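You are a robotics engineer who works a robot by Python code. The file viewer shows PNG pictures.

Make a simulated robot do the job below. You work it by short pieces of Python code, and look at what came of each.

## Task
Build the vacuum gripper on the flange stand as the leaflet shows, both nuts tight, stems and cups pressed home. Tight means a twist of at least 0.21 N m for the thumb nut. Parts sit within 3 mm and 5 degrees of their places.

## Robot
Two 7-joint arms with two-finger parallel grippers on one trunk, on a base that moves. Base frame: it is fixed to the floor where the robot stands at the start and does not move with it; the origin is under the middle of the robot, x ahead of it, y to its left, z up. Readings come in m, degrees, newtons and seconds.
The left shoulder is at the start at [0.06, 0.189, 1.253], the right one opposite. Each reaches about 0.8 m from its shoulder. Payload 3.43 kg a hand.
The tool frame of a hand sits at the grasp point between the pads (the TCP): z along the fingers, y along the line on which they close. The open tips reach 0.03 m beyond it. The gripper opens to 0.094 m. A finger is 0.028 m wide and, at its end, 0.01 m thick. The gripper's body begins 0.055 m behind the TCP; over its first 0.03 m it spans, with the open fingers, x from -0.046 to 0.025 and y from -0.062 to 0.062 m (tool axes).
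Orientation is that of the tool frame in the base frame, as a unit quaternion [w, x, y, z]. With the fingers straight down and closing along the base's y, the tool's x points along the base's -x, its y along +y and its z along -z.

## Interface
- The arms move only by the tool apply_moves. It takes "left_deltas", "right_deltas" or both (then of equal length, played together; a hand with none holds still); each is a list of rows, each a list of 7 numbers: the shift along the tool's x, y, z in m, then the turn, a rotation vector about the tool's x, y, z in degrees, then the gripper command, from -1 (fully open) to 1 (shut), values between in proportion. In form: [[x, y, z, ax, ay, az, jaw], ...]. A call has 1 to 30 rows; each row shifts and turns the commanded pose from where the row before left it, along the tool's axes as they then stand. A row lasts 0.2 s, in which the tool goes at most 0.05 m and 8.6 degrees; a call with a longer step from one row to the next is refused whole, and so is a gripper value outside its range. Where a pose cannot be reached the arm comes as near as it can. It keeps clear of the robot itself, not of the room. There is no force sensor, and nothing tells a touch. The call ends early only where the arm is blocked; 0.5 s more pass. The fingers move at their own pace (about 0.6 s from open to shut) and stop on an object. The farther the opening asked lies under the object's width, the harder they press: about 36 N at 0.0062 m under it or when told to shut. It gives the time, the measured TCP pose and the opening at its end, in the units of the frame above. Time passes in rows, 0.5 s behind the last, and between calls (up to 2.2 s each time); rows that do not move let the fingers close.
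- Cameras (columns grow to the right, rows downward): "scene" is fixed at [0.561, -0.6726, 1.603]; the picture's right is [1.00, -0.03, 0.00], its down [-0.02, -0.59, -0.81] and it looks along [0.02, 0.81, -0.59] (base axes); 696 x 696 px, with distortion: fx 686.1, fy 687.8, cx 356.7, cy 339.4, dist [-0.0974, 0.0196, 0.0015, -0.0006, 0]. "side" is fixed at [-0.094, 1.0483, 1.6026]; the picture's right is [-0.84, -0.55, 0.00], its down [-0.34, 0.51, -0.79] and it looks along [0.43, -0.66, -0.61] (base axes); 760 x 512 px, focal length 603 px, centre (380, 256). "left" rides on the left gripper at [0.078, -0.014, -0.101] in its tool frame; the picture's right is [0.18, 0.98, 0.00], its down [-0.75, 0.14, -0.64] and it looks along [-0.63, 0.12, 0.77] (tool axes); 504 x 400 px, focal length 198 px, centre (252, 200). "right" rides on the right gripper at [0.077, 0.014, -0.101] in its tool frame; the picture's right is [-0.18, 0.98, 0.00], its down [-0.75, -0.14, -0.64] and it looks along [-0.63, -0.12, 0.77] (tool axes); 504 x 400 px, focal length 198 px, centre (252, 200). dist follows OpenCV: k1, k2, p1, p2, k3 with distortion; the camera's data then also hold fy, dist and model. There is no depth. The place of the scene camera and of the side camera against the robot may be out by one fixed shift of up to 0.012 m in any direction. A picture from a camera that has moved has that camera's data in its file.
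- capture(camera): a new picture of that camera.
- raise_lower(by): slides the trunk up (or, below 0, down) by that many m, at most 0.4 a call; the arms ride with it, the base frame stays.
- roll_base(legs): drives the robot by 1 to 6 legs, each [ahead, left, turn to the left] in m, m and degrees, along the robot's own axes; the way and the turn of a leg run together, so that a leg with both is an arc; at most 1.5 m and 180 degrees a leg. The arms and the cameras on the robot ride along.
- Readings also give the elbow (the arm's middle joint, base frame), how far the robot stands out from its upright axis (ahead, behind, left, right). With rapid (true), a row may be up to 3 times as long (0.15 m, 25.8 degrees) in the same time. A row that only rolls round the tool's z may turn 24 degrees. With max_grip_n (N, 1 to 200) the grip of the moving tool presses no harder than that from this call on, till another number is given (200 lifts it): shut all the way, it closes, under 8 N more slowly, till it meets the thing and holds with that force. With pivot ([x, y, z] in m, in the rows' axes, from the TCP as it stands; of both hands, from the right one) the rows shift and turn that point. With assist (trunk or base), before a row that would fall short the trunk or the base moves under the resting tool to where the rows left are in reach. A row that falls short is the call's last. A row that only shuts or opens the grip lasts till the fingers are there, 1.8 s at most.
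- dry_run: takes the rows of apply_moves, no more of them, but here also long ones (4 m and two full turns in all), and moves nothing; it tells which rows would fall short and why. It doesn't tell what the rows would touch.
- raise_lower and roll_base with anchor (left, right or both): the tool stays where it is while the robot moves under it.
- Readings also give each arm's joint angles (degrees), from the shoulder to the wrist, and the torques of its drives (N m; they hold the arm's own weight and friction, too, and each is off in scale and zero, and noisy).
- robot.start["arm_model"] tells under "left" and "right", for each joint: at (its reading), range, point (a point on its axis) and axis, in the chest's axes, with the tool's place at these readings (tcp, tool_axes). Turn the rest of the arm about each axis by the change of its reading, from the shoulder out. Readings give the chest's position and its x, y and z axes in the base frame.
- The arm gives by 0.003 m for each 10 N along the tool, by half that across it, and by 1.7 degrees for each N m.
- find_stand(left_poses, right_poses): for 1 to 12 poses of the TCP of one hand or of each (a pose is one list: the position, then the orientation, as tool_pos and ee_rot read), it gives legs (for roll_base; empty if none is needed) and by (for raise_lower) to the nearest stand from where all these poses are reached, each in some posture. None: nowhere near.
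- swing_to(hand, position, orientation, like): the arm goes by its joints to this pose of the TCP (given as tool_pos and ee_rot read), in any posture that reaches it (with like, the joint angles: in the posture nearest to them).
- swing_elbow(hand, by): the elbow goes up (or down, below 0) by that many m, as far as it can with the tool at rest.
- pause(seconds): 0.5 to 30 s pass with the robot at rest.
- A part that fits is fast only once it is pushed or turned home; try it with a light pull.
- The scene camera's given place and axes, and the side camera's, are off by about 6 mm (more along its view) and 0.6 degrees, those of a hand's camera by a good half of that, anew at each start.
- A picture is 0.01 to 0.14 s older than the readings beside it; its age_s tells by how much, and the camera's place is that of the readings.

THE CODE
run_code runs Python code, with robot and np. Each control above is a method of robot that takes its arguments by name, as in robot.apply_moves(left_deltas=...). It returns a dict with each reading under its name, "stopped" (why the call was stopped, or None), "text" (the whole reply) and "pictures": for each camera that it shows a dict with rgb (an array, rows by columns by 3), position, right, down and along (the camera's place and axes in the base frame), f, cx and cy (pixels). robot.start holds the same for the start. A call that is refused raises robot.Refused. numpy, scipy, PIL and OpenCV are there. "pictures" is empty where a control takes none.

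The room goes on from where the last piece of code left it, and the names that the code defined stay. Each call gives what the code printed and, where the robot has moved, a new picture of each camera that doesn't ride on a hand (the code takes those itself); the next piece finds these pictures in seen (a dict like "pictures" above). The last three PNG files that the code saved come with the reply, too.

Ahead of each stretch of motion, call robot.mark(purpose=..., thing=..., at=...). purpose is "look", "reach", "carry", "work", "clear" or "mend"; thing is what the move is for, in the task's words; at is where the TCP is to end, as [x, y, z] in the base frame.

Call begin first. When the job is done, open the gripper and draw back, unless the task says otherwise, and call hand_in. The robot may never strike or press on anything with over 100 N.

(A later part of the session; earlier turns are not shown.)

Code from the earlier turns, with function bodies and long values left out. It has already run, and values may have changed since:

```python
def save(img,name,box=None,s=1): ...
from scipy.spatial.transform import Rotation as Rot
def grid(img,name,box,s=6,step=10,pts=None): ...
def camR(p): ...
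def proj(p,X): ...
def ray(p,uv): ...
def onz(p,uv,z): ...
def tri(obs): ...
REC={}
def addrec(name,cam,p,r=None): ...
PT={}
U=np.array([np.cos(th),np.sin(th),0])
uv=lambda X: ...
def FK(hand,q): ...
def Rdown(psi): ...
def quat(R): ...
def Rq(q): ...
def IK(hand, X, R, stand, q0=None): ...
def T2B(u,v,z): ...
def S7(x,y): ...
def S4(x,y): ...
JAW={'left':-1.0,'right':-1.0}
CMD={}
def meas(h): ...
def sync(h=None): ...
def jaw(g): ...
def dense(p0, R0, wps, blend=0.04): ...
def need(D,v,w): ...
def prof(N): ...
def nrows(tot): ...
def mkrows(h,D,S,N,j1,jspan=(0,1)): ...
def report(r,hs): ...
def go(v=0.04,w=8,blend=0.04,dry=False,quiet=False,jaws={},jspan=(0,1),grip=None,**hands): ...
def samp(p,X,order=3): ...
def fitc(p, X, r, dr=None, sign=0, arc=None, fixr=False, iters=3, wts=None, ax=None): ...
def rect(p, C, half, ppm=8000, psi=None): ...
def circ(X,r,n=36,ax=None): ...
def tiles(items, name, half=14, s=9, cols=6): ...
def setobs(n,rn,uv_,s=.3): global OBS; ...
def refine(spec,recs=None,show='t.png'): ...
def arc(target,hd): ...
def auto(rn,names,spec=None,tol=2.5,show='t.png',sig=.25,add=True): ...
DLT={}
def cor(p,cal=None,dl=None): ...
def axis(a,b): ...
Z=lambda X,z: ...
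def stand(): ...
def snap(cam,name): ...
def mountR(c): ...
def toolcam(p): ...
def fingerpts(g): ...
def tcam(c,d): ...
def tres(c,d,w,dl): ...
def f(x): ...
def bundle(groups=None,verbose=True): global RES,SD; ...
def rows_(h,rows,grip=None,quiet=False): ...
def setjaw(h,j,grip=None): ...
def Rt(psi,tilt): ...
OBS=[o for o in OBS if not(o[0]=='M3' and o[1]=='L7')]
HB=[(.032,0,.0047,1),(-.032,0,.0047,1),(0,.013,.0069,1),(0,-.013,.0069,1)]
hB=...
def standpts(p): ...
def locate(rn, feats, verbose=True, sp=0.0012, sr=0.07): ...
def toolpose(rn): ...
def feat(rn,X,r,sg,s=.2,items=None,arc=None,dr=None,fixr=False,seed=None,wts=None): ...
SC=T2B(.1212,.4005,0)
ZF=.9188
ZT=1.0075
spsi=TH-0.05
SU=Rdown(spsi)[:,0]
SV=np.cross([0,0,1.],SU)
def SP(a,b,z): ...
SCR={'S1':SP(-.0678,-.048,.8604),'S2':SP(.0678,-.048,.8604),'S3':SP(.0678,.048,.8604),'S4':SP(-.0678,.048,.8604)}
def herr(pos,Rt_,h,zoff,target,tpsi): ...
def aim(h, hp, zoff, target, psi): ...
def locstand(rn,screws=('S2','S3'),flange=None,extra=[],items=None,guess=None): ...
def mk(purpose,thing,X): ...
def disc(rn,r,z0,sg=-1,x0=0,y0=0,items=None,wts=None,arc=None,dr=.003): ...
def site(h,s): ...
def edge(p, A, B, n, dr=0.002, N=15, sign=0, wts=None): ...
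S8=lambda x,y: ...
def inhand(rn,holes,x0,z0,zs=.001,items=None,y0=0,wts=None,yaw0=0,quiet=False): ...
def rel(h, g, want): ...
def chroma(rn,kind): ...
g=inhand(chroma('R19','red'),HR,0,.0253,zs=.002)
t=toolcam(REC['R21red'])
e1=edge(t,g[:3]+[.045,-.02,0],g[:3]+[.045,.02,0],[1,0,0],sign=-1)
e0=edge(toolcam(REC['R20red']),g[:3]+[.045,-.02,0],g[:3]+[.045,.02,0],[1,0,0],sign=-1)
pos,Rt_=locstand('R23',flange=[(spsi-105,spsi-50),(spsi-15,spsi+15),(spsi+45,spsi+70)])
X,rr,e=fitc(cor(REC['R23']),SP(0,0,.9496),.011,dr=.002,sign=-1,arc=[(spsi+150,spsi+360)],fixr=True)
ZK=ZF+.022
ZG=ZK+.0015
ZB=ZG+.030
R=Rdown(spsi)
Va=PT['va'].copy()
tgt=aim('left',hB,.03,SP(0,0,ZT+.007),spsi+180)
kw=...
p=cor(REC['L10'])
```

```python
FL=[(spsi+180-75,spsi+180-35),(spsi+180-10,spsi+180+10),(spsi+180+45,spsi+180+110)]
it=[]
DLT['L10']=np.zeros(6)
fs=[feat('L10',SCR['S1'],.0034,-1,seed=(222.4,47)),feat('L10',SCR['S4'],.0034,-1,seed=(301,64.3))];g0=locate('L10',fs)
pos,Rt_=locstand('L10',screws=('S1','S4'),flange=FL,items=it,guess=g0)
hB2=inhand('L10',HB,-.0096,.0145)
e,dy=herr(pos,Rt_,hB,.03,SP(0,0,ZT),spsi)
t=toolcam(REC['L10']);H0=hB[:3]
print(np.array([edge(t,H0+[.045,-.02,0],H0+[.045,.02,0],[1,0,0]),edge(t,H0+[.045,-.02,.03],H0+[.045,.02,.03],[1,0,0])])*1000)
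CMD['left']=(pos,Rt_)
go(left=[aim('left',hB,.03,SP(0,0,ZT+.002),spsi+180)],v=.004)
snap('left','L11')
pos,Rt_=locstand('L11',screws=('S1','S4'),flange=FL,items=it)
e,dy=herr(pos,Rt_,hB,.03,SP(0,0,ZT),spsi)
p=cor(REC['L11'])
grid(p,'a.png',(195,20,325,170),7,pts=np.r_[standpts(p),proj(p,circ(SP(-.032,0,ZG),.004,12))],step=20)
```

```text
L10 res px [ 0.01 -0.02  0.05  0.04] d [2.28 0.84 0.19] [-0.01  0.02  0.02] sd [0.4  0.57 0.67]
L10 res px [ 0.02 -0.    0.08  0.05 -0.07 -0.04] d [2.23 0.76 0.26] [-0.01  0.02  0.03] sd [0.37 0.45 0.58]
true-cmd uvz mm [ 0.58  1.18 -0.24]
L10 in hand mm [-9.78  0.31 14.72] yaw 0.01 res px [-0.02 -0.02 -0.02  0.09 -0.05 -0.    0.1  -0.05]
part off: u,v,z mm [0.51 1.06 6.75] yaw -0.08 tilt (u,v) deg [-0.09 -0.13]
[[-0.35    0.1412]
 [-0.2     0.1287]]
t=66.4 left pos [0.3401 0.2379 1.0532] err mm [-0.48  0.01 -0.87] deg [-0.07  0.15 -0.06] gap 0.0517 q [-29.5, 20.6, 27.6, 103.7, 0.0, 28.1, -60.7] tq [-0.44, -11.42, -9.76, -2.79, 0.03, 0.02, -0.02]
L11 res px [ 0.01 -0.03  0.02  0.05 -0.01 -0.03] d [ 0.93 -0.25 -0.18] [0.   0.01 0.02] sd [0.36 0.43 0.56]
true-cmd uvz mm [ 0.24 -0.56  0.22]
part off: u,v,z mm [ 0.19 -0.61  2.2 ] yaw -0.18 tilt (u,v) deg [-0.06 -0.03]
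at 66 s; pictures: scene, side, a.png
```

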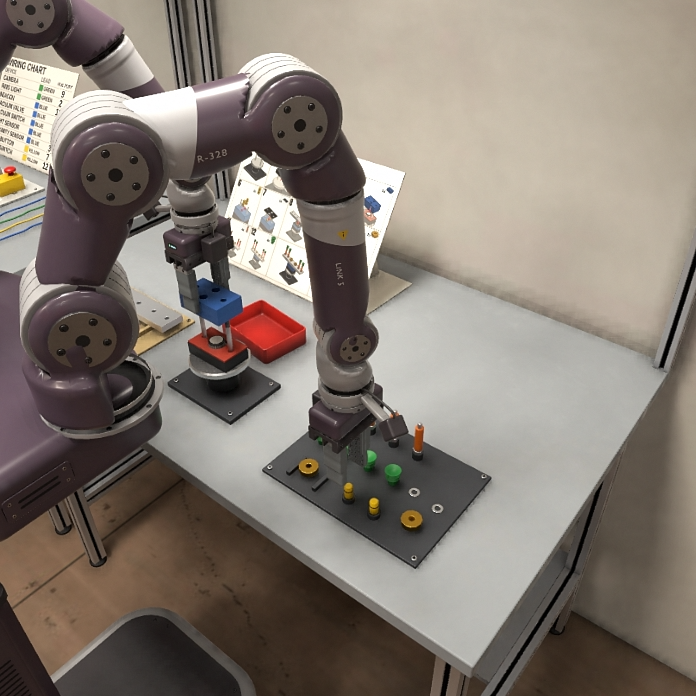

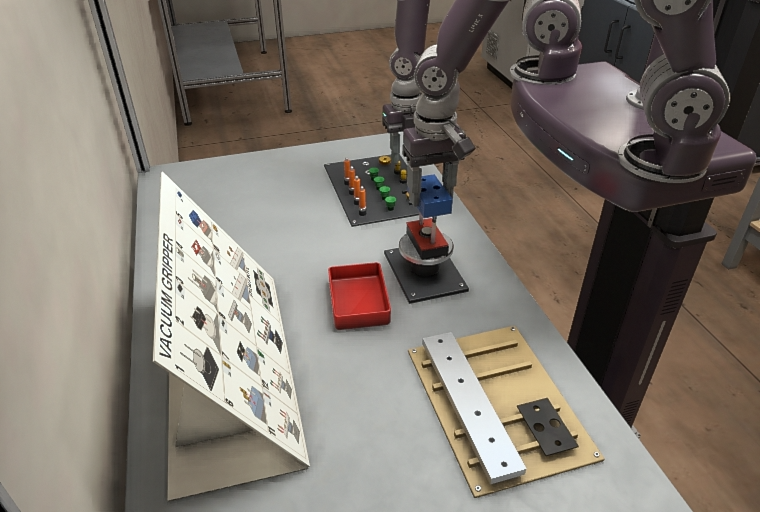

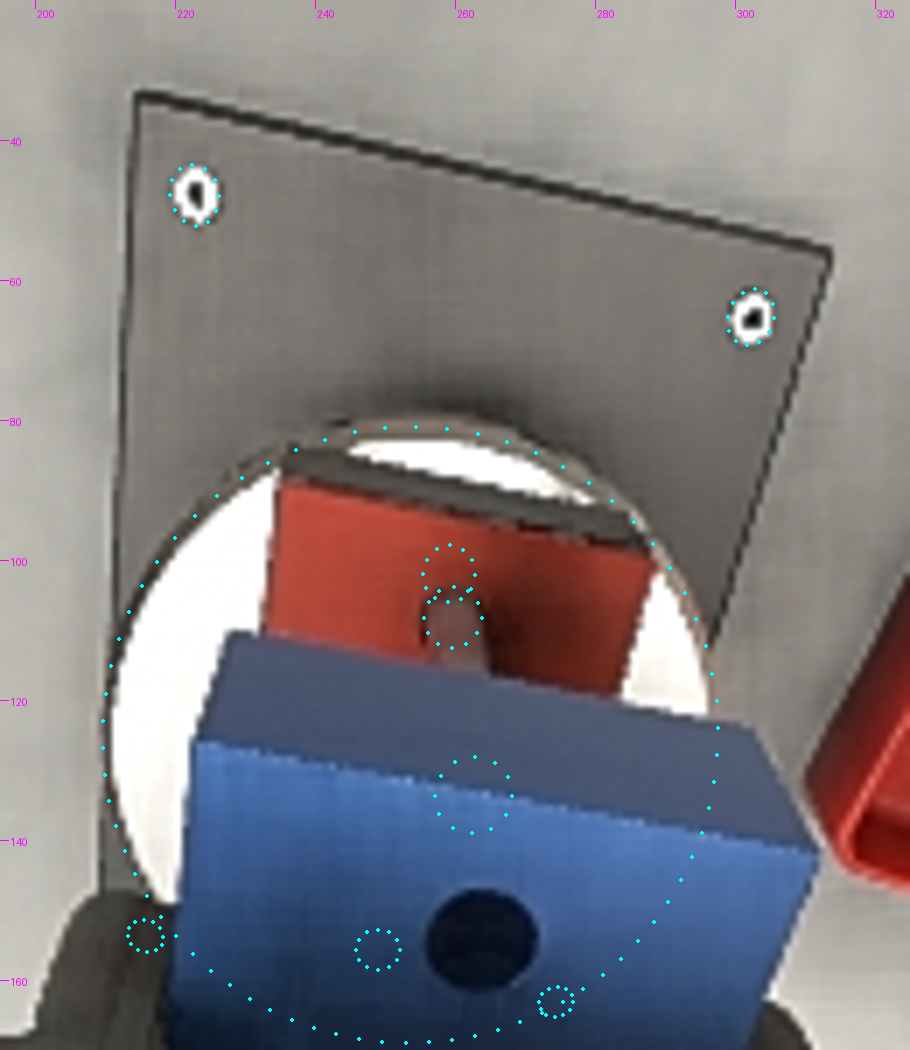

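```python
CMD['left']=(pos*.75+CMD['left'][0]*.25,CMD['left'][1])
go(left=[aim('left',hB,.03,SP(0,0,ZT-.008),spsi+180)],v=.003)
snap('left','L12')
pos,Rt_=locstand('L12',screws=('S1','S4'),flange=FL)
h2=inhand('L12',HB,-.0096,.0145)
e,dy=herr(pos,Rt_,h2,.03,SP(0,0,ZT),spsi)
if e[2]<-.006 and abs(h2[2]-hB[2])<.001:
    go(left=[aim('left',hB,.03,SP(0,0,ZG+.014),spsi+180),aim('left',hB,.03,SP(-.0002,-.0002,ZG+.005),spsi+180)],v=.009,blend=.001)
    snap('left','L13')
    pos,Rt_=locstand('L13',screws=('S1','S4'),flange=FL)
    h2=inhand('L13',HB[2:],-.0096,.0145,zs=.0003)
    e,dy=herr(pos,Rt_,hB,.03,SP(0,0,ZG),spsi)
    save(REC['L13'],'a.png',(160,20,360,260),4)
```

```text
t=68.0 left pos [0.3403 0.2371 1.0428] err mm [-0.28 -0.79 -1.27] deg [-0.07  0.15 -0.06] gap 0.0517 q [-29.5, 21.9, 28.3, 103.1, 0.0, 26.7, -60.6] tq [-0.99, -11.56, -10.08, -2.79, -0.13, 0.01, 0.03]
L12 res px [-0.03  0.08  0.12 -0.05 -0.05 -0.04] d [ 2.07  0.09 -0.45] [0.   0.03 0.01] sd [0.36 0.41 0.55]
true-cmd uvz mm [ 0.82  0.29 -0.11]
L12 in hand mm [-9.8   0.31 14.74] yaw -0.01 res px [-0.01 -0.01 -0.01  0.09 -0.05 -0.02  0.08 -0.05]
part off: u,v,z mm [ 0.88  0.2  -8.3 ] yaw -0.18 tilt (u,v) deg [-0.09 -0.04]
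t=70.1 left pos [0.3393 0.2371 0.9904] err mm [-1.   -0.76 -1.47] deg [-0.07  0.15 -0.06] gap 0.0517 q [-29.5, 28.9, 31.6, 99.7, -0.1, 19.8, -60.7] tq [-0.49, -12.21, -9.47, -2.06, 0.03, 0.03, 0.01]
L13 res px [ 0.01 -0.13  0.07  0.22 -0.09 -0.11] d [ 0.85 -0.48 -0.52] [ 0.   -0.01  0.06] sd [0.29 0.32 0.41]
true-cmd uvz mm [1.18 0.39 0.39]
L13 in hand mm [-9.59  0.25 14.47] yaw -0.09 res px [-0.03 -0.01  0.02  0.  ]
part off: u,v,z mm [0.85 0.11 5.36] yaw -0.18 tilt (u,v) deg [-0.16 -0.06]
at 70 s; pictures: scene, side, a.png
```

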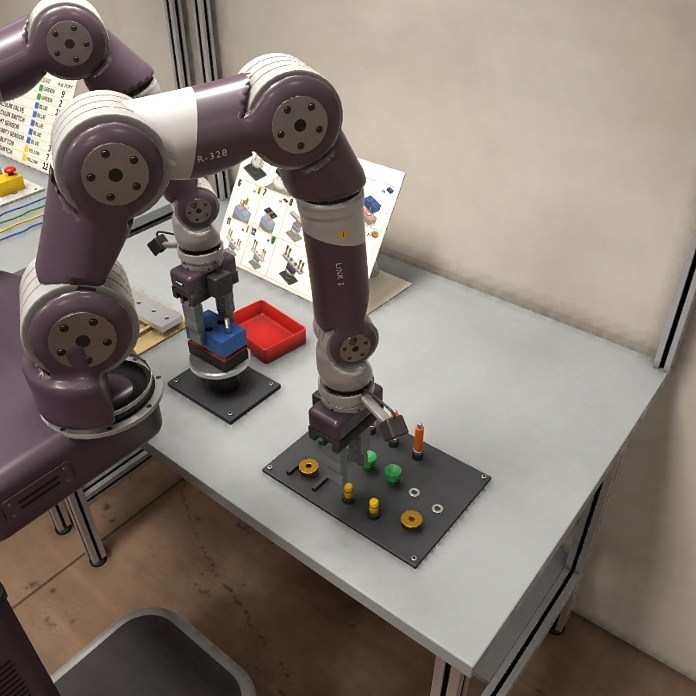

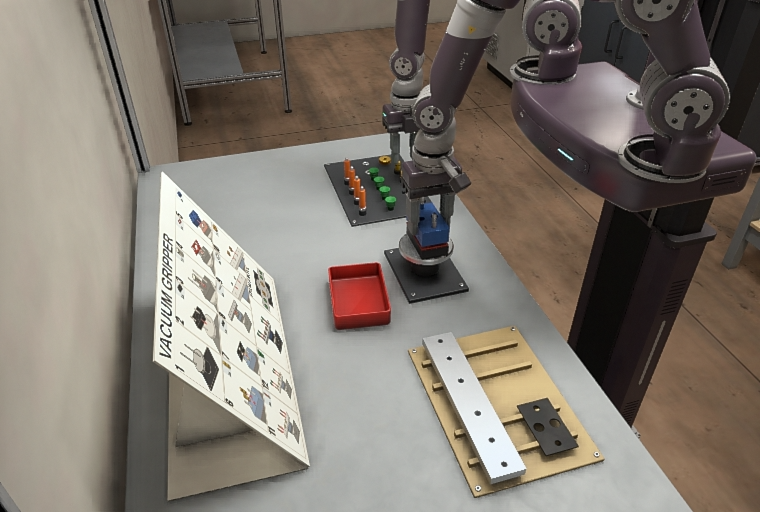

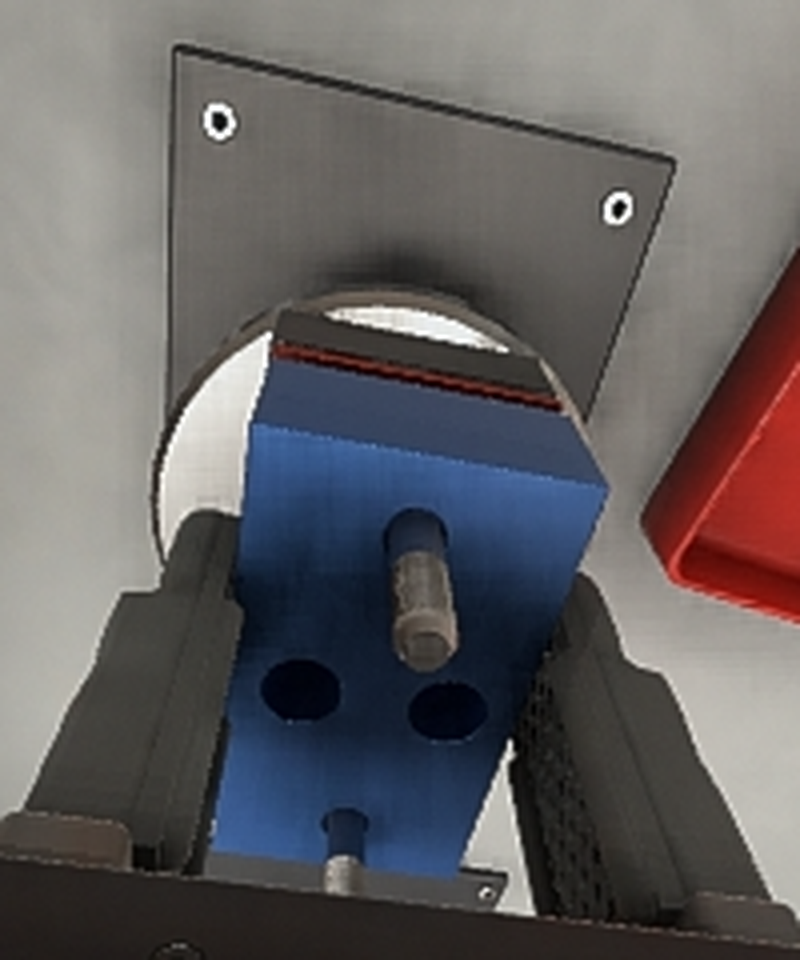

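```python
CMD['left']=(pos*.7+CMD['left'][0]*.3,CMD['left'][1])
go(left=[aim('left',hB,.03,SP(0,0,ZG-.0003),spsi+180)],v=.003)
snap('left','L14')
pos,Rt_=locstand('L14',screws=('S1','S4'),flange=FL);e,dy=herr(pos,Rt_,hB,.03,SP(0,0,ZG),spsi)
mk('clear','blue manifold block',Z(pos,1.07))
setjaw('left',jaw(.07))
snap('left','L15')
pos,Rt_=locstand('L15',screws=('S1','S4'),flange=FL)
h2=inhand('L15',HB[2:],-.0096,.0145,zs=.0003);e,dy=herr(pos,Rt_,h2,.03,SP(0,0,ZG),spsi)
save(REC['L15'],'a.png',(160,20,360,260),4)
pos,Rt_=locate('R24',[feat('R24',PT['wa'],.008,-1,seed=(160.5,80.5)),feat('R24',PT['wb'],.008,-1,seed=(137.5,11)),feat('R24',PT['nutB'],.0043,1,seed=(202.5,17.5)),feat('R24',PT['nutA'],.0043,1,seed=(262,204.5))])
print(uv(pos-CMD['right'][0])*1000)
p=cor(REC['R24'])
grid(p,'b.png',(215,65,295,170),10,pts=np.concatenate([proj(p,circ(PT[n]-[0,0,dz],r_,20)) for n in('va','vb') for dz,r_ in[(0,.0055),(.028,.009)]]))
```

```text
t=70.9 left pos [0.3392 0.2374 0.986 ] err mm [-1.38 -0.49 -0.57] deg [-0.07  0.15 -0.21] gap 0.0517 q [-29.3, 29.5, 32.0, 99.5, 0.3, 19.0, -61.2] tq [-0.12, -12.03, -9.12, -1.44, -0.08, 0.24, -0.04]
L14 res px [ 0.08 -0.02  0.06  0.06 -0.15 -0.07] d [ 2.22 -0.62  0.19] [0.   0.02 0.04] sd [0.29 0.31 0.39]
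true-cmd uvz mm [-0.07 -0.02  0.23]
part off: u,v,z mm [-0.09 -0.16 -0.08] yaw -0.2 tilt (u,v) deg [-0.02 -0.14]
t=71.5 left pos [0.3389 0.2379 0.9855] err mm [-1.68  0.01 -1.07] deg [-0.07  0.15 -0.21] gap 0.0696 q [-29.3, 29.7, 31.9, 99.3, 0.3, 19.0, -61.2] tq [-1.08, -10.58, -9.11, -1.95, -0.13, 0.18, 0.06]
L15 res px [ 0.01 -0.05  0.06  0.13 -0.04 -0.16] d [ 2.29 -0.82  0.32] [0.   0.01 0.04] sd [0.28 0.31 0.39]
true-cmd uvz mm [-0.69  0.21 -0.36]
L15 in hand mm [-10.44   0.33  14.28] yaw 0.07 res px [-0.18 -0.05  0.17  0.03]
part off: u,v,z mm [ 0.04  0.01 -0.38] yaw -0.28 tilt (u,v) deg [-0.05 -0.2 ]
R24 res px [ 0.13 -0.18  0.07  0.05 -0.22 -0.03 -0.01  0.2 ] d [-2.78 -0.53 -1.35] [-0.01  0.    0.01] sd [0.27 0.32 0.25]
[ 0.1539 -0.5696 -0.926 ]
at 72 s; pictures: scene, side, a.png, b.png
```

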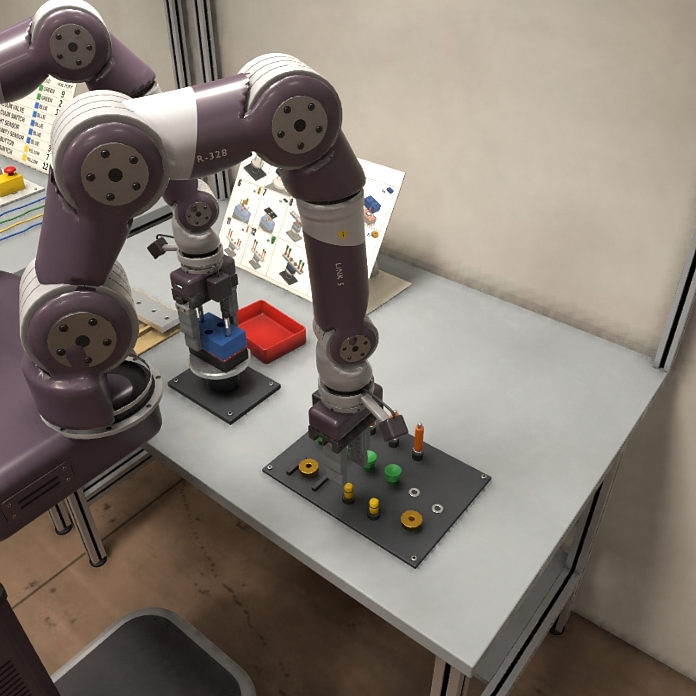

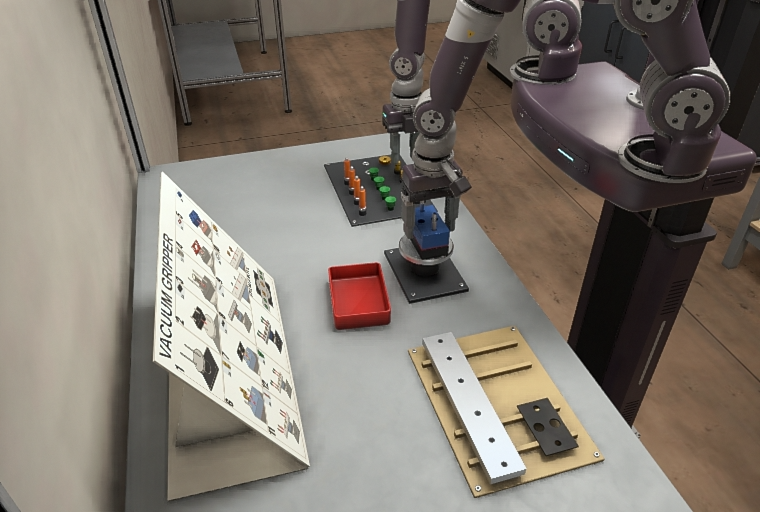

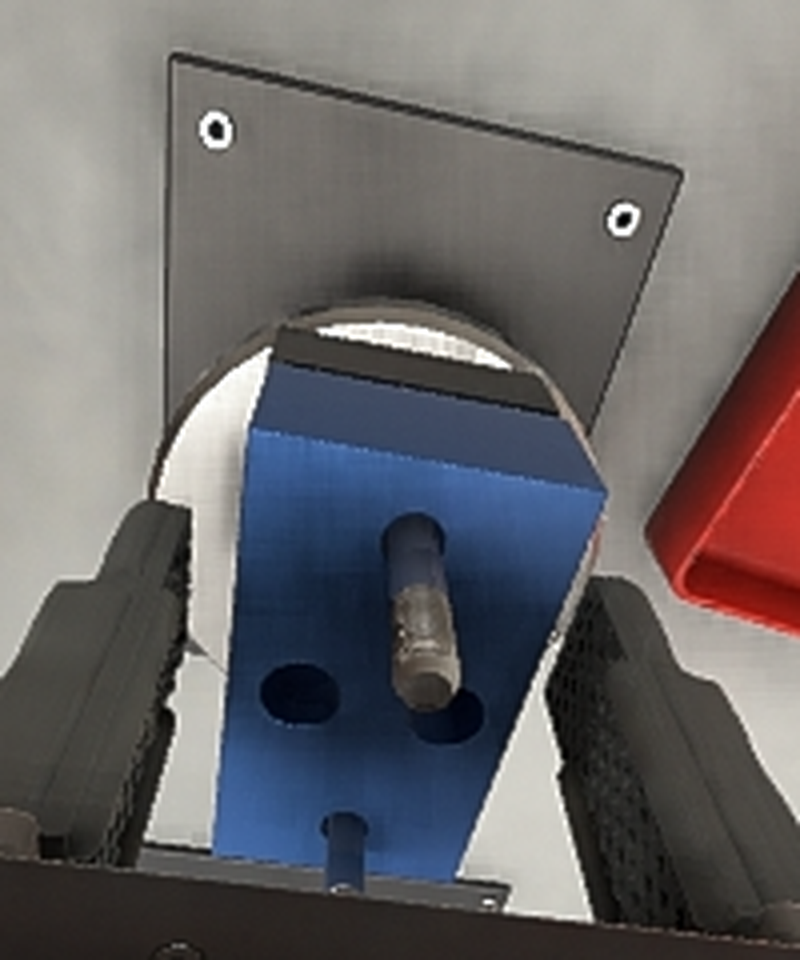

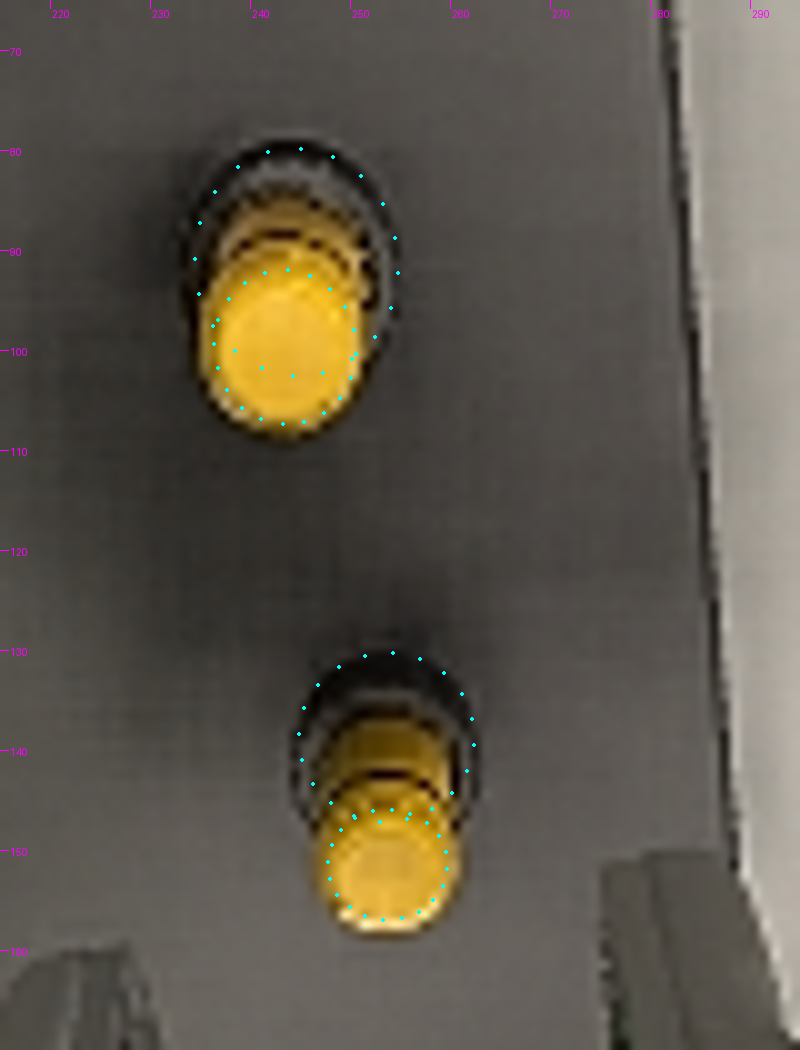

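```python
pl,_=toolpose('L15');CMD['left']=(pl,CMD['left'][1])
CMD['right']=(pos,CMD['right'][1])
p=cor(REC['R24'])
for n in('va','vb'):
    X,rr,e=fitc(p,PT[n],.0062,dr=.0015,sign=-1,wts=(1,0,-1),arc=[(spsi+95,spsi+265)]);print(n,uv(X),rr,e); setobs(n,'R24',proj(p,X),.3)
    p2=cor(REC['R11']);X,rr,e=fitc(p2,PT[n],.0062,dr=.0015,sign=-1,wts=(1,0,-1),arc=[(spsi+140,spsi+300)]);print(n,uv(X),rr,e);setobs(n,'R11',proj(p2,X),.3)
    print(uv(tri([(cor(REC[o[1]]),o[2]) for o in OBS if o[0]==n and o[1] in('R11','R24')])[0]))
Va=fitc(p,Z(PT['va'],.8805),.0062,dr=.0015,sign=-1,wts=(1,0,-1),arc=[(spsi+95,spsi+265)])[0]
Gc,gpsi=axis('g1','g2');R=Rdown(spsi);pl,Rl=CMD['left'];R2=Rdown(gpsi);print(uv(Va),gpsi)
mk('reach','first yellow valve',Z(Va,.9065))
go(left=[(Z(pl,1.075),Rl),(Z(Gc,1.06)+U*.1,R2),(Z(Gc,.98),R2),(Z(Gc,.93),R2)],right=[(Z(Va,.925),R),(Z(Va,.9065),R)],jaws={'right':jaw(.028)},blend=.03)
snap('right','R25');snap('left','L16')
setjaw('right',1,grip=15)
snap('right','R26')
tiles([(REC[k],(253,168),None,k) for k in['R25','R26']],'t.png',half=36,s=9);save(REC['L16'],'a.png',s=2)
```

```text
va [0.4498 0.3356 0.8807] 0.006167131322611252 0.07216136542251717
va [0.447  0.3338 0.8807] 0.00538589740276243 0.06907967545201257
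[0.451  0.3356 0.8838]
vb [0.4944 0.3354 0.8807] 0.005961765341817743 0.040798461479815175
vb [0.493  0.3343 0.8807] 0.006182968070027154 0.13457768539036458
[0.4947 0.3354 0.8826]
[0.4497 0.3357 0.8805] 140.48498132602867
t=76.7 left pos [0.0106 0.4534 0.9298] err mm [-0.76 -0.82 -0.2 ] deg [-0.25 -0.03 -0.36] gap 0.0696 q [38.8, 36.3, 36.7, 95.6, 0.0, 11.5, -129.0] tq [-0.71, -11.2, -8.36, -1.1, -0.05, 0.06, 0.0]
t=76.7 right pos [ 0.5572 -0.0264  0.9089] err mm [-3.32  0.59  2.4 ] deg [ 0.04  0.11 -0.08] gap 0.0323 q [28.9, 29.5, 50.7, 98.7, 1.8, 1.1, -120.5] tq [-0.92, -11.18, -7.32, -1.73, 0.15, -0.01, -0.02]
t=78.4 right pos [ 0.5577 -0.0263  0.9089] err mm [-2.82  0.69  2.4 ] deg [ 0.08  0.22 -0.08] gap 0.0117 q [29.0, 27.6, 53.1, 97.0, 2.6, 2.4, -121.3] tq [-0.68, -10.43, -7.38, -1.93, 0.13, -0.07, -0.03]
at 78 s; pictures: scene, side, t.png, a.png
```

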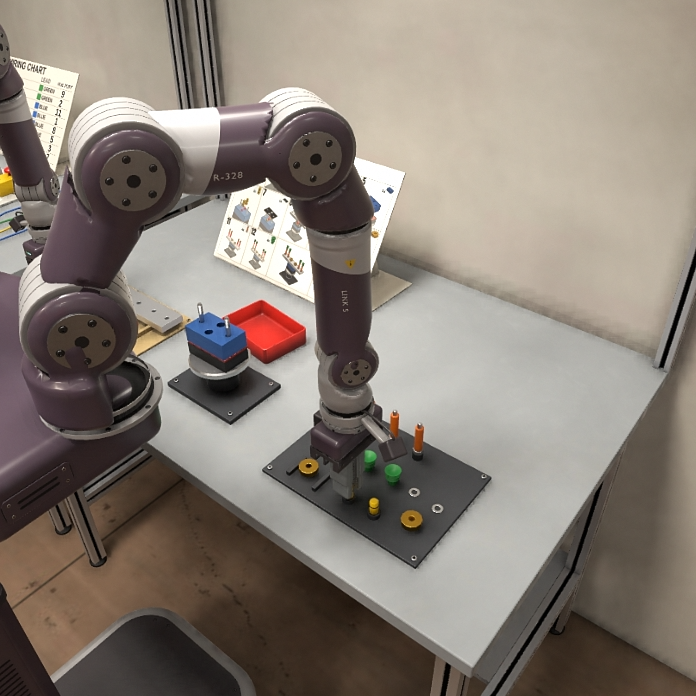

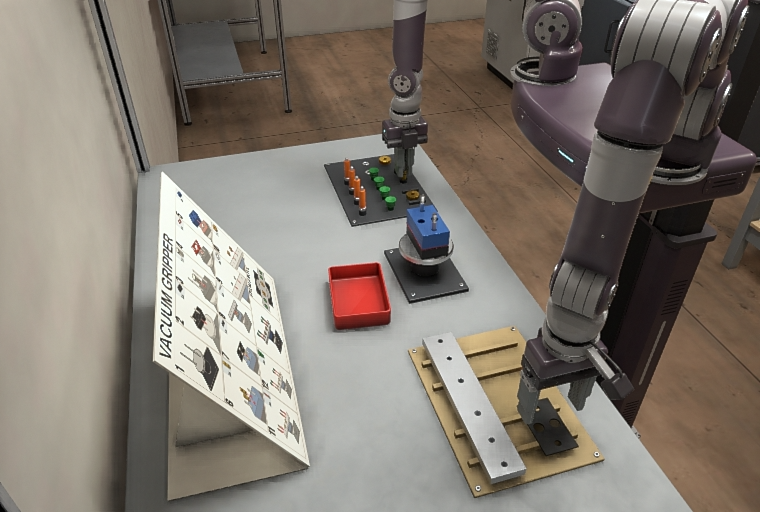

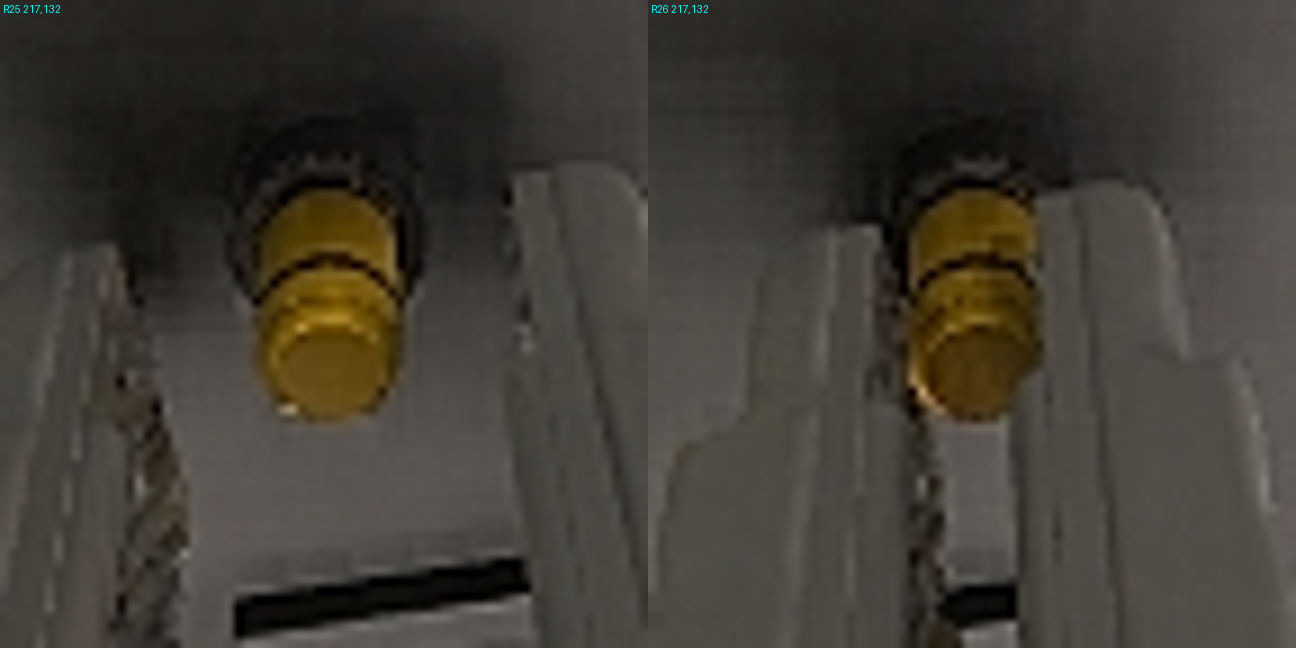

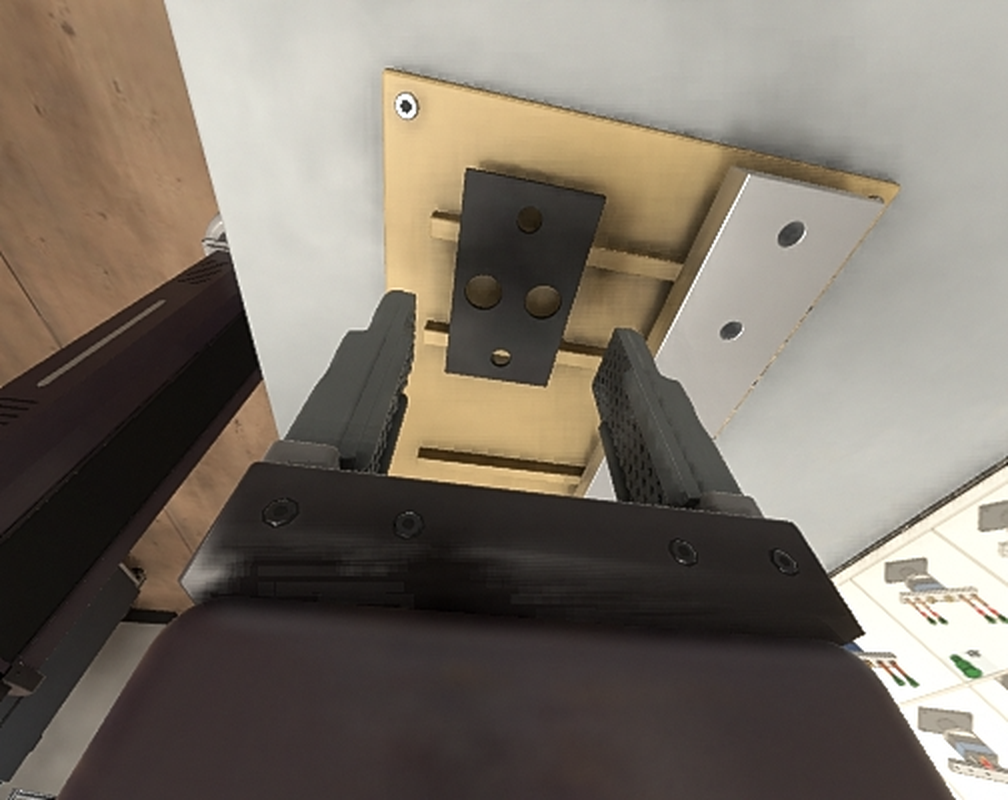

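```python
def mkrows(h,D,S,N,j1,jspan=(0,1)):
    s=np.cumsum(prof(N)); s=s/s[-1]*S[-1]
    p,R=D[0][:2]; rows=[]; j0=JAW[h]
    for k,sk in enumerate(s):
        i=min(np.searchsorted(S,sk-1e-12),len(D)-1); p2,R2=D[i][:2]
        if k==N-1: p2,R2=D[-1][:2]
        rows.append([*map(float,R.T@(p2-p)),*map(float,np.degrees(Rot.from_matrix(R.T@R2).as_rotvec())),float(j1 if (k+1)/N>jspan[0] else j0)]); p,R=p2,R2
    return rows
def locpts(rn,spec,items=None,guess=None):
    h=REC[rn]['cam']; pos,R=guess or CMD[h]; t=toolcam(REC[rn]); q=cor(REC[rn],dl=0)
    DLT[rn]=np.r_[camR(q).T@(pos+R@t['position']-q['position']),0,0,0]
    for k in range(2):
        it=[];fs=[]
        for X,r,sg,*kw in spec:
            X=PT[X] if isinstance(X,str) else X; c=proj(cor(REC[rn]),X)
            if 6<c[0]<498 and 6<c[1]<240: fs.append(feat(rn,X,r,sg,items=it,**{**dict(dr=min(.003,r*.8) if k==0 else min(.0015,r*.5)),**(kw[0] if kw else {})}))
        out=locate(rn,fs,verbose=k==1,sp=.002)
    if items is not None: items+=it
    print('true-cmd uvz mm',np.round(uv(out[0]-CMD[h][0])*1000,2))
    return out
it=[]
pos,Rt_=locpts('R26',[('wa',.008,-1),('wb',.008,-1),('nutB',.0043,1)],items=it)
Vw=T2B(.4502,.3356,.8823);print('valve in tool',Rt_.T@(Vw-pos))
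for rn in['R25','R26']: hv=disc(rn,.006,.0257,wts=(1,0,-1),arc=[(100,260)],dr=.0015,items=it)
t=toolcam(REC['R25'])
for z in(.030,.034,.038):
    print(z,np.array([edge(t,[0,s*.006,z-.001],[0,s*.006,z+.001],[0,s,0],sign=-1,wts=(1,0,-1),N=5) for s in(1,-1)])[:,0]*1000)
tiles(it,'t.png',half=22,s=7,cols=5)
```

```text
R26 res px [ 0.13  0.04 -0.1  -0.04] d [-1.33 -0.84  0.52] [ 0.    0.02 -0.02] sd [0.24 0.39 0.4 ]
true-cmd uvz mm [-0.67  0.13  0.61]
valve in tool [0.0012 0.0001 0.0248]
R25 disc at z0 [ 0.99 -0.57 25.7 ] r 5.42 e 0.06 | by size [-7.8  -2.05 39.73]
R26 disc at z0 [ 0.55 -1.5  25.7 ] r 4.72 e 0.2 | by size [-21.74  -5.48  61.09]
0.03 [-0.8  0.8]
0.034 [-0.5   0.75]
0.038 [-1.25  0.55]
at 78 s; pictures: t.png
```

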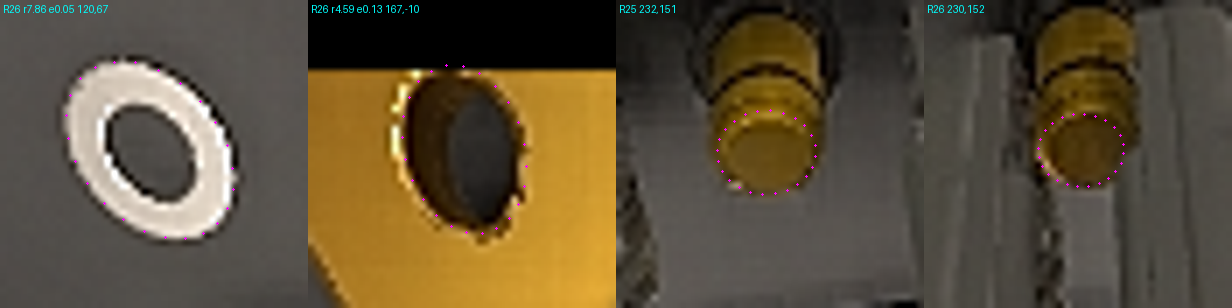

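```python
CMD['right']=(pos,CMD['right'][1]);hV=np.array([.0011,-.0002,.0248,0]);LV=.0295
def carry(h,tgt,zs,lift=.04,side=.10,v=.04,jaws={},jspan=(0,1),**kw):
    p,R=CMD[h]; d=tgt[0]-p; d[2]=0; L=np.linalg.norm(d); d/=L
    w=[(p+[0,0,lift],R)] if p[2]+lift<zs-.01 else []
    w+=[(Z(p,zs)+d*min(.08,L*.3)*bool(w),R),(Z(tgt[0],zs),tgt[1]),tgt]
    return go(**{h:w},blend=.03,v=v,jaws=jaws,jspan=jspan,**kw)
tgt=aim('right',hV,LV,SP(0,.013,ZB+.003),spsi)
mk('carry','first yellow valve',tgt[0]-[0,0,.022])
site('right','stand');carry('right',tgt,1.08)
snap('right','R27')
FR=[(spsi-105,spsi-50),(spsi-10,spsi+10),(spsi+50,spsi+70)]
it=[]
pos,Rt_=locstand('R27',flange=FR,items=it)
e,dy=herr(pos,Rt_,hV,LV,SP(0,.013,ZB),spsi)
p=cor(REC['R27'])
print(np.array([edge(p,SP(.042,s*.026,ZB),SP(.02,s*.026,ZB),s*SV) for s in(1,-1)]+[edge(p,SP(.045,-.02,ZB),SP(.045,.02,ZB),SU)])*1000)
bot=pos+Rt_@(hV[:3]+[0,0,LV])
grid(p,'a.png',(200,85,310,215),8,pts=np.r_[proj(p,circ(SP(0,.013,ZB),.0068)),proj(p,circ(SP(0,-.013,ZB),.0068)),proj(p,circ(bot,.006,12)),proj(p,circ(SP(.032,0,ZT),.003,12))],step=20)
```

```text
t=82.3 right pos [0.3539 0.2428 1.0288] err mm [-1.64  0.24 -0.8 ] deg [-0.07  0.15 -0.23] gap 0.0117 q [-30.8, 21.5, 36.8, 91.7, 0.3, 30.0, -59.2] tq [-0.68, -12.67, -9.39, -4.02, 0.2, -0.05, -0.06]
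R27 res px [ 0.01  0.   -0.12 -0.04  0.09 -0.01] d [-1.84 -1.53 -2.81] [ 0.03 -0.02 -0.02] sd [0.35 0.42 0.56]
true-cmd uvz mm [ 0.36  0.67 -0.29]
part off: u,v,z mm [0.3  0.56 2.71] yaw -0.25 tilt (u,v) deg [-0.06 -0.12]
[[-0.25    0.1236]
 [ 0.1     0.1692]
 [-1.35    0.1128]]
at 82 s; pictures: scene, side, a.png
```

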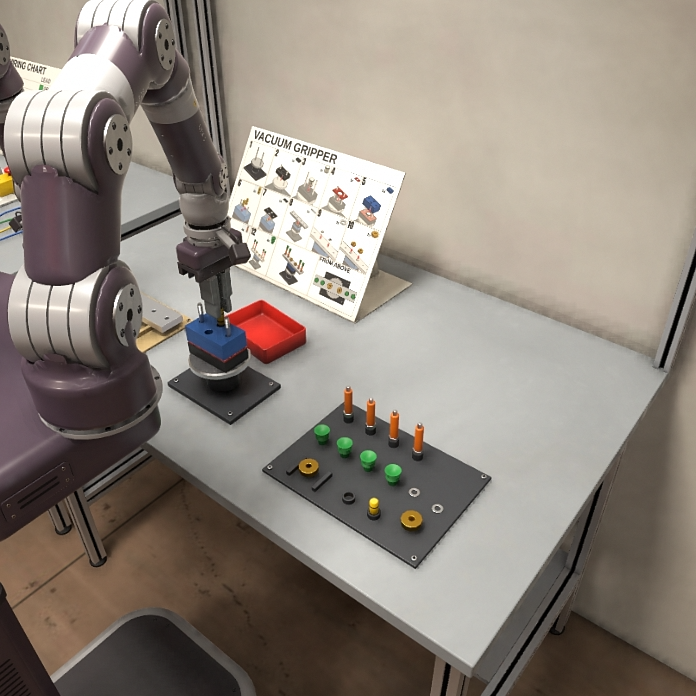

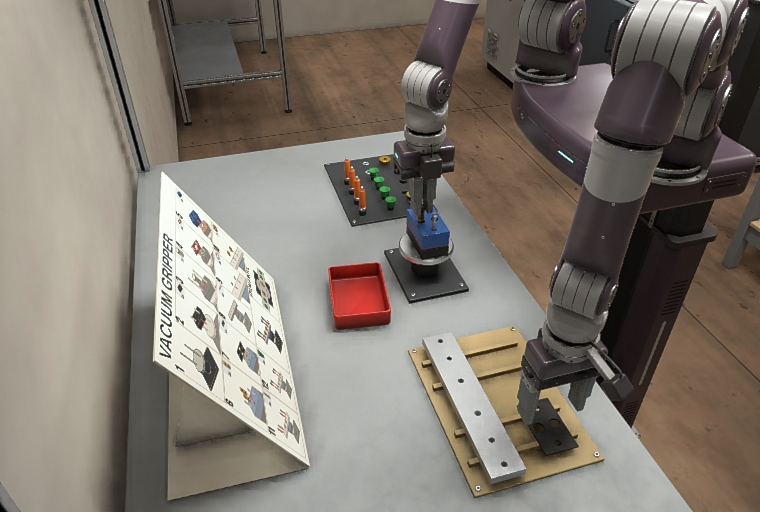

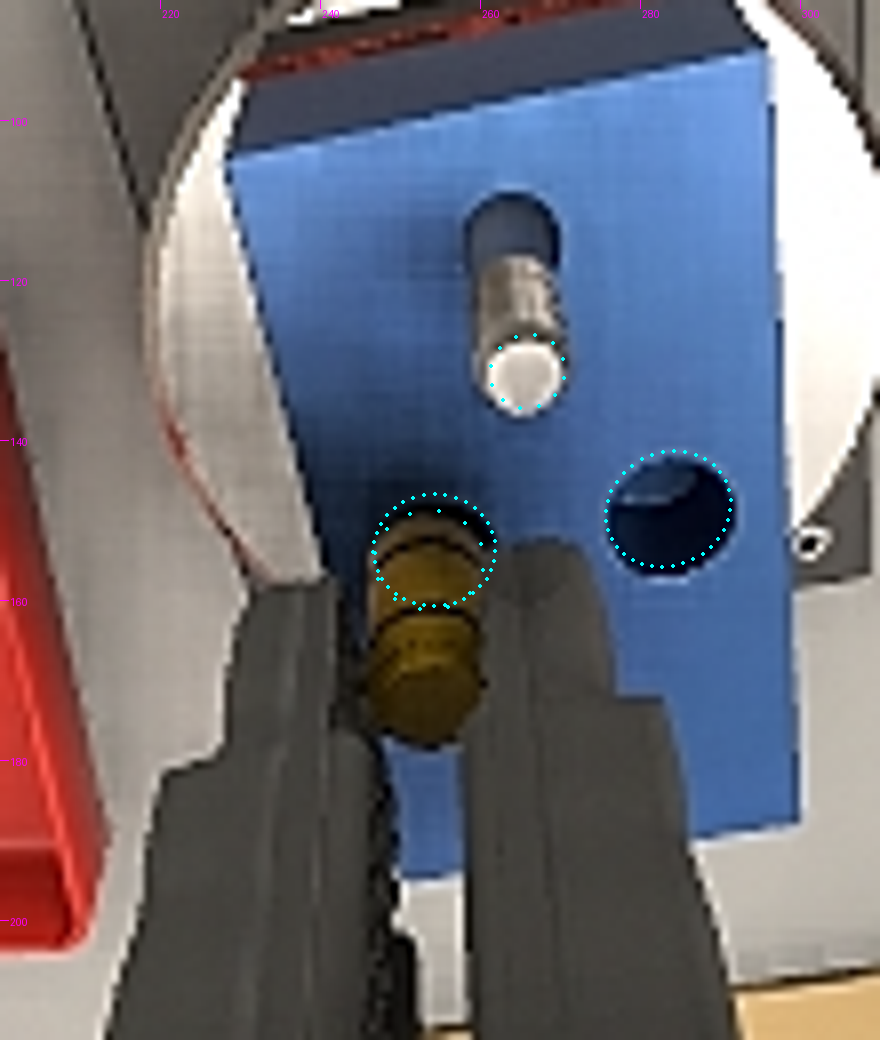

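```python
pos,Rt_=locstand('R27',flange=FR,extra=[((SP(.032,0,ZT),.003,-1),dict(dr=.001,s=.2))])
p=cor(REC['R27'])
Xn,rr,e=fitc(p,SP(-.001,-.013,ZB),.0068,dr=.0015,sign=1);print('near bore',uv(Xn-SC),rr,e)
for dep in(.016,.018,.02,.022,.024):
    print(dep,edge(p,Xn-[0,0,dep]-SU*.0064-SV*.001,Xn-[0,0,dep]-SU*.0064+SV*.001,SU,dr=.003,N=5,sign=1))
Xf=Xn+SV*.026
e,dy=herr(pos,Rt_,hV,LV,Xf,spsi)
CMD['right']=(pos,Rt_)
go(right=[aim('right',hV,LV,Xf+[0,0,.0012],spsi),aim('right',hV,LV,Xf-[0,0,.004],spsi)],v=.002,blend=.0005)
snap('right','R28')
pos,Rt_=locstand('R28',flange=FR,extra=[((SP(.032,0,ZT),.003,-1),dict(dr=.001,s=.2))])
e,dy=herr(pos,Rt_,hV,LV,Xf,spsi)
tiles([(REC[k],(258,162),None,k) for k in['R27','R28']],'t.png',half=36,s=9)
```

```text
R27 res px [ 0.03  0.04 -0.3   0.03 -0.03  0.26  0.11 -0.17] d [-1.52 -2.18 -2.49] [-0.02 -0.06 -0.05] sd [0.22 0.24 0.57]
true-cmd uvz mm [ 0.49  0.4  -0.86]
near bore [-0.0007 -0.0133  0.9723] 0.006983872530875042 0.09384825045416836
0.016 (0.00037500000000000033, 0.00013910427743243553)
0.018 (-0.0005999999999999998, 0.00013910427743243553)
0.02 (-0.001575, 0.00013910427743243556)
0.022 (-0.00255, 0.0021016065283492058)
0.024 (0.0018000000000000004, 9.000000000000009e-05)
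part off: u,v,z mm [1.07 0.67 2.13] yaw -0.24 tilt (u,v) deg [-0.11 -0.06]
t=83.7 right pos [0.3524 0.2437 1.0235] err mm [-2.41  0.97  0.9 ] deg [-0.11  0.04 -0.08] gap 0.0117 q [-31.0, 22.3, 37.0, 91.3, 0.3, 29.4, -59.0] tq [-0.82, -12.0, -9.26, -4.29, 0.14, -0.19, -0.04]
R28 res px [ 0.02  0.09 -0.26 -0.01  0.01  0.22  0.09 -0.15] d [-1.31 -1.43 -1.22] [-0.03 -0.06 -0.04] sd [0.21 0.22 0.53]
true-cmd uvz mm [-0.13  0.32  0.92]
part off: u,v,z mm [-0.16  0.17 -3.08] yaw -0.23 tilt (u,v) deg [-0.03 -0.16]
at 84 s; pictures: scene, side, t.png
```

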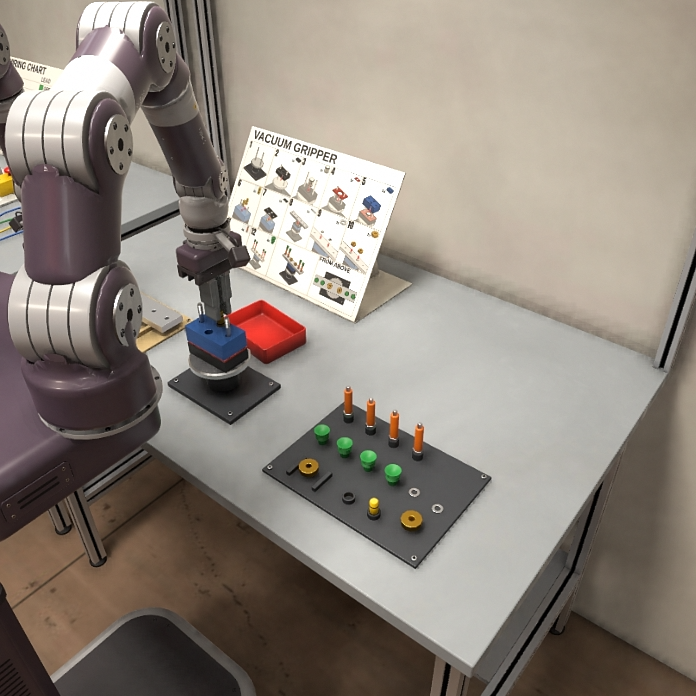

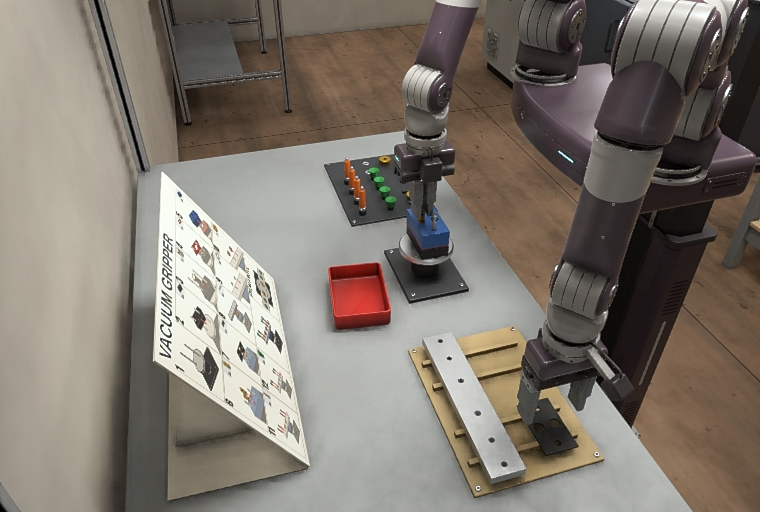

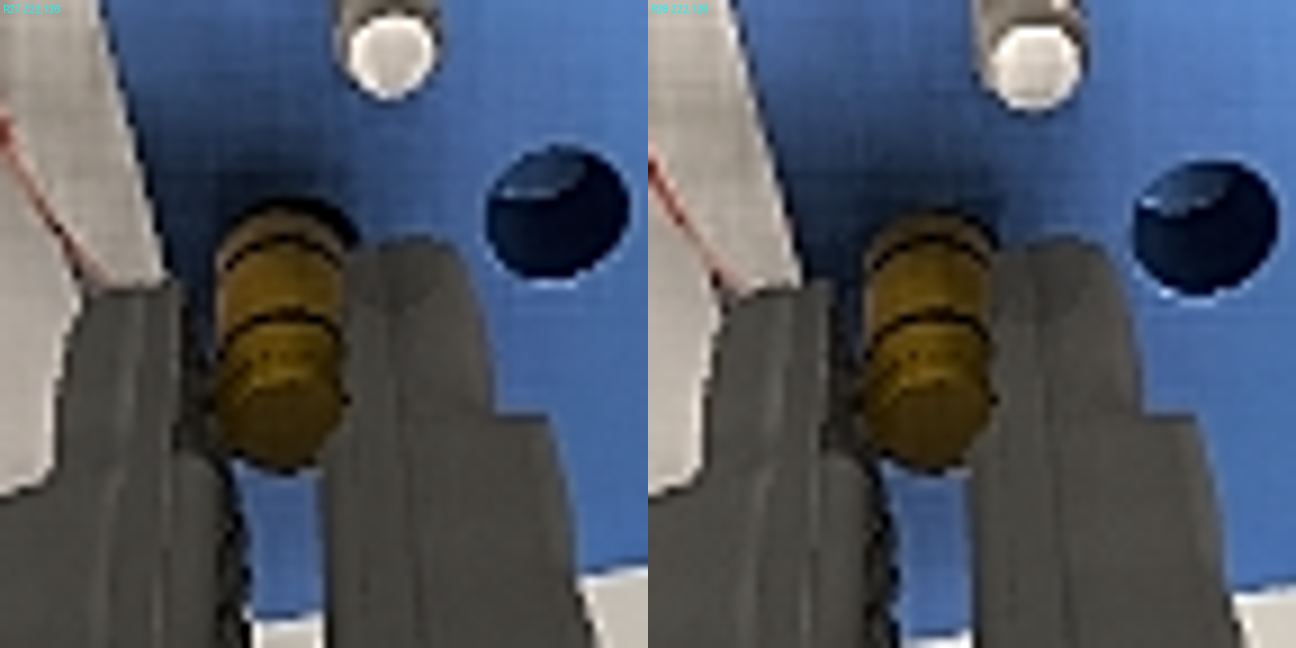

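```python
CMD['right']=(pos*.5+CMD['right'][0]*.5,CMD['right'][1])
go(right=[aim('right',hV,LV,Xf-[0,0,.0165],spsi)],v=.004)
snap('right','R29')
EX=[((SP(.032,0,ZT),.003,-1),dict(dr=.001,s=.2))]
pos,Rt_=locstand('R29',flange=FR,extra=EX);e,dy=herr(pos,Rt_,hV,LV,Xf,spsi)
mk('clear','first yellow valve',Z(pos,1.06))
setjaw('right',jaw(.024))
snap('right','R30')
pos,Rt_=locstand('R30',flange=FR,extra=EX);e,dy=herr(pos,Rt_,hV,LV,Xf,spsi)
tiles([(REC[k],(258,162),None,k) for k in['R29','R30']],'t.png',half=36,s=9)
```

```text
t=85.2 right pos [0.3523 0.2444 1.0103] err mm [-2.51  1.67  0.2 ] deg [-0.11  0.04 -0.08] gap 0.0117 q [-31.0, 24.1, 37.8, 90.5, 0.3, 27.7, -59.0] tq [-0.84, -12.84, -9.59, -4.22, 0.17, -0.12, -0.05]
R29 res px [ 0.18 -0.02 -0.07  0.04  0.15  0.22 -0.13 -0.1 ] d [-1.1  -1.34 -2.28] [-0.01  0.04  0.03] sd [0.19 0.18 0.47]
true-cmd uvz mm [-0.42  0.14  0.01]
part off: u,v,z mm [ -0.44   0.12 -16.49] yaw -0.2 tilt (u,v) deg [-0.02 -0.02]
t=85.8 right pos [0.3528 0.2439 1.0105] err mm [-2.01  1.17  0.4 ] deg [-0.33 -0.25 -0.19] gap 0.0239 q [-31.2, 24.0, 37.8, 90.6, -0.8, 27.7, -57.9] tq [-0.86, -12.52, -9.35, -3.97, 0.11, 0.01, 0.02]
R30 res px [ 0.07  0.03 -0.19  0.   -0.11  0.3   0.06 -0.13] d [-2.14 -1.33 -2.23] [-0.02 -0.05 -0.02] sd [0.19 0.19 0.49]
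true-cmd uvz mm [0.42 0.19 0.53]
part off: u,v,z mm [  0.76   0.31 -15.96] yaw -0.22 tilt (u,v) deg [0.36 0.13]
at 86 s; pictures: scene, side, t.png
```

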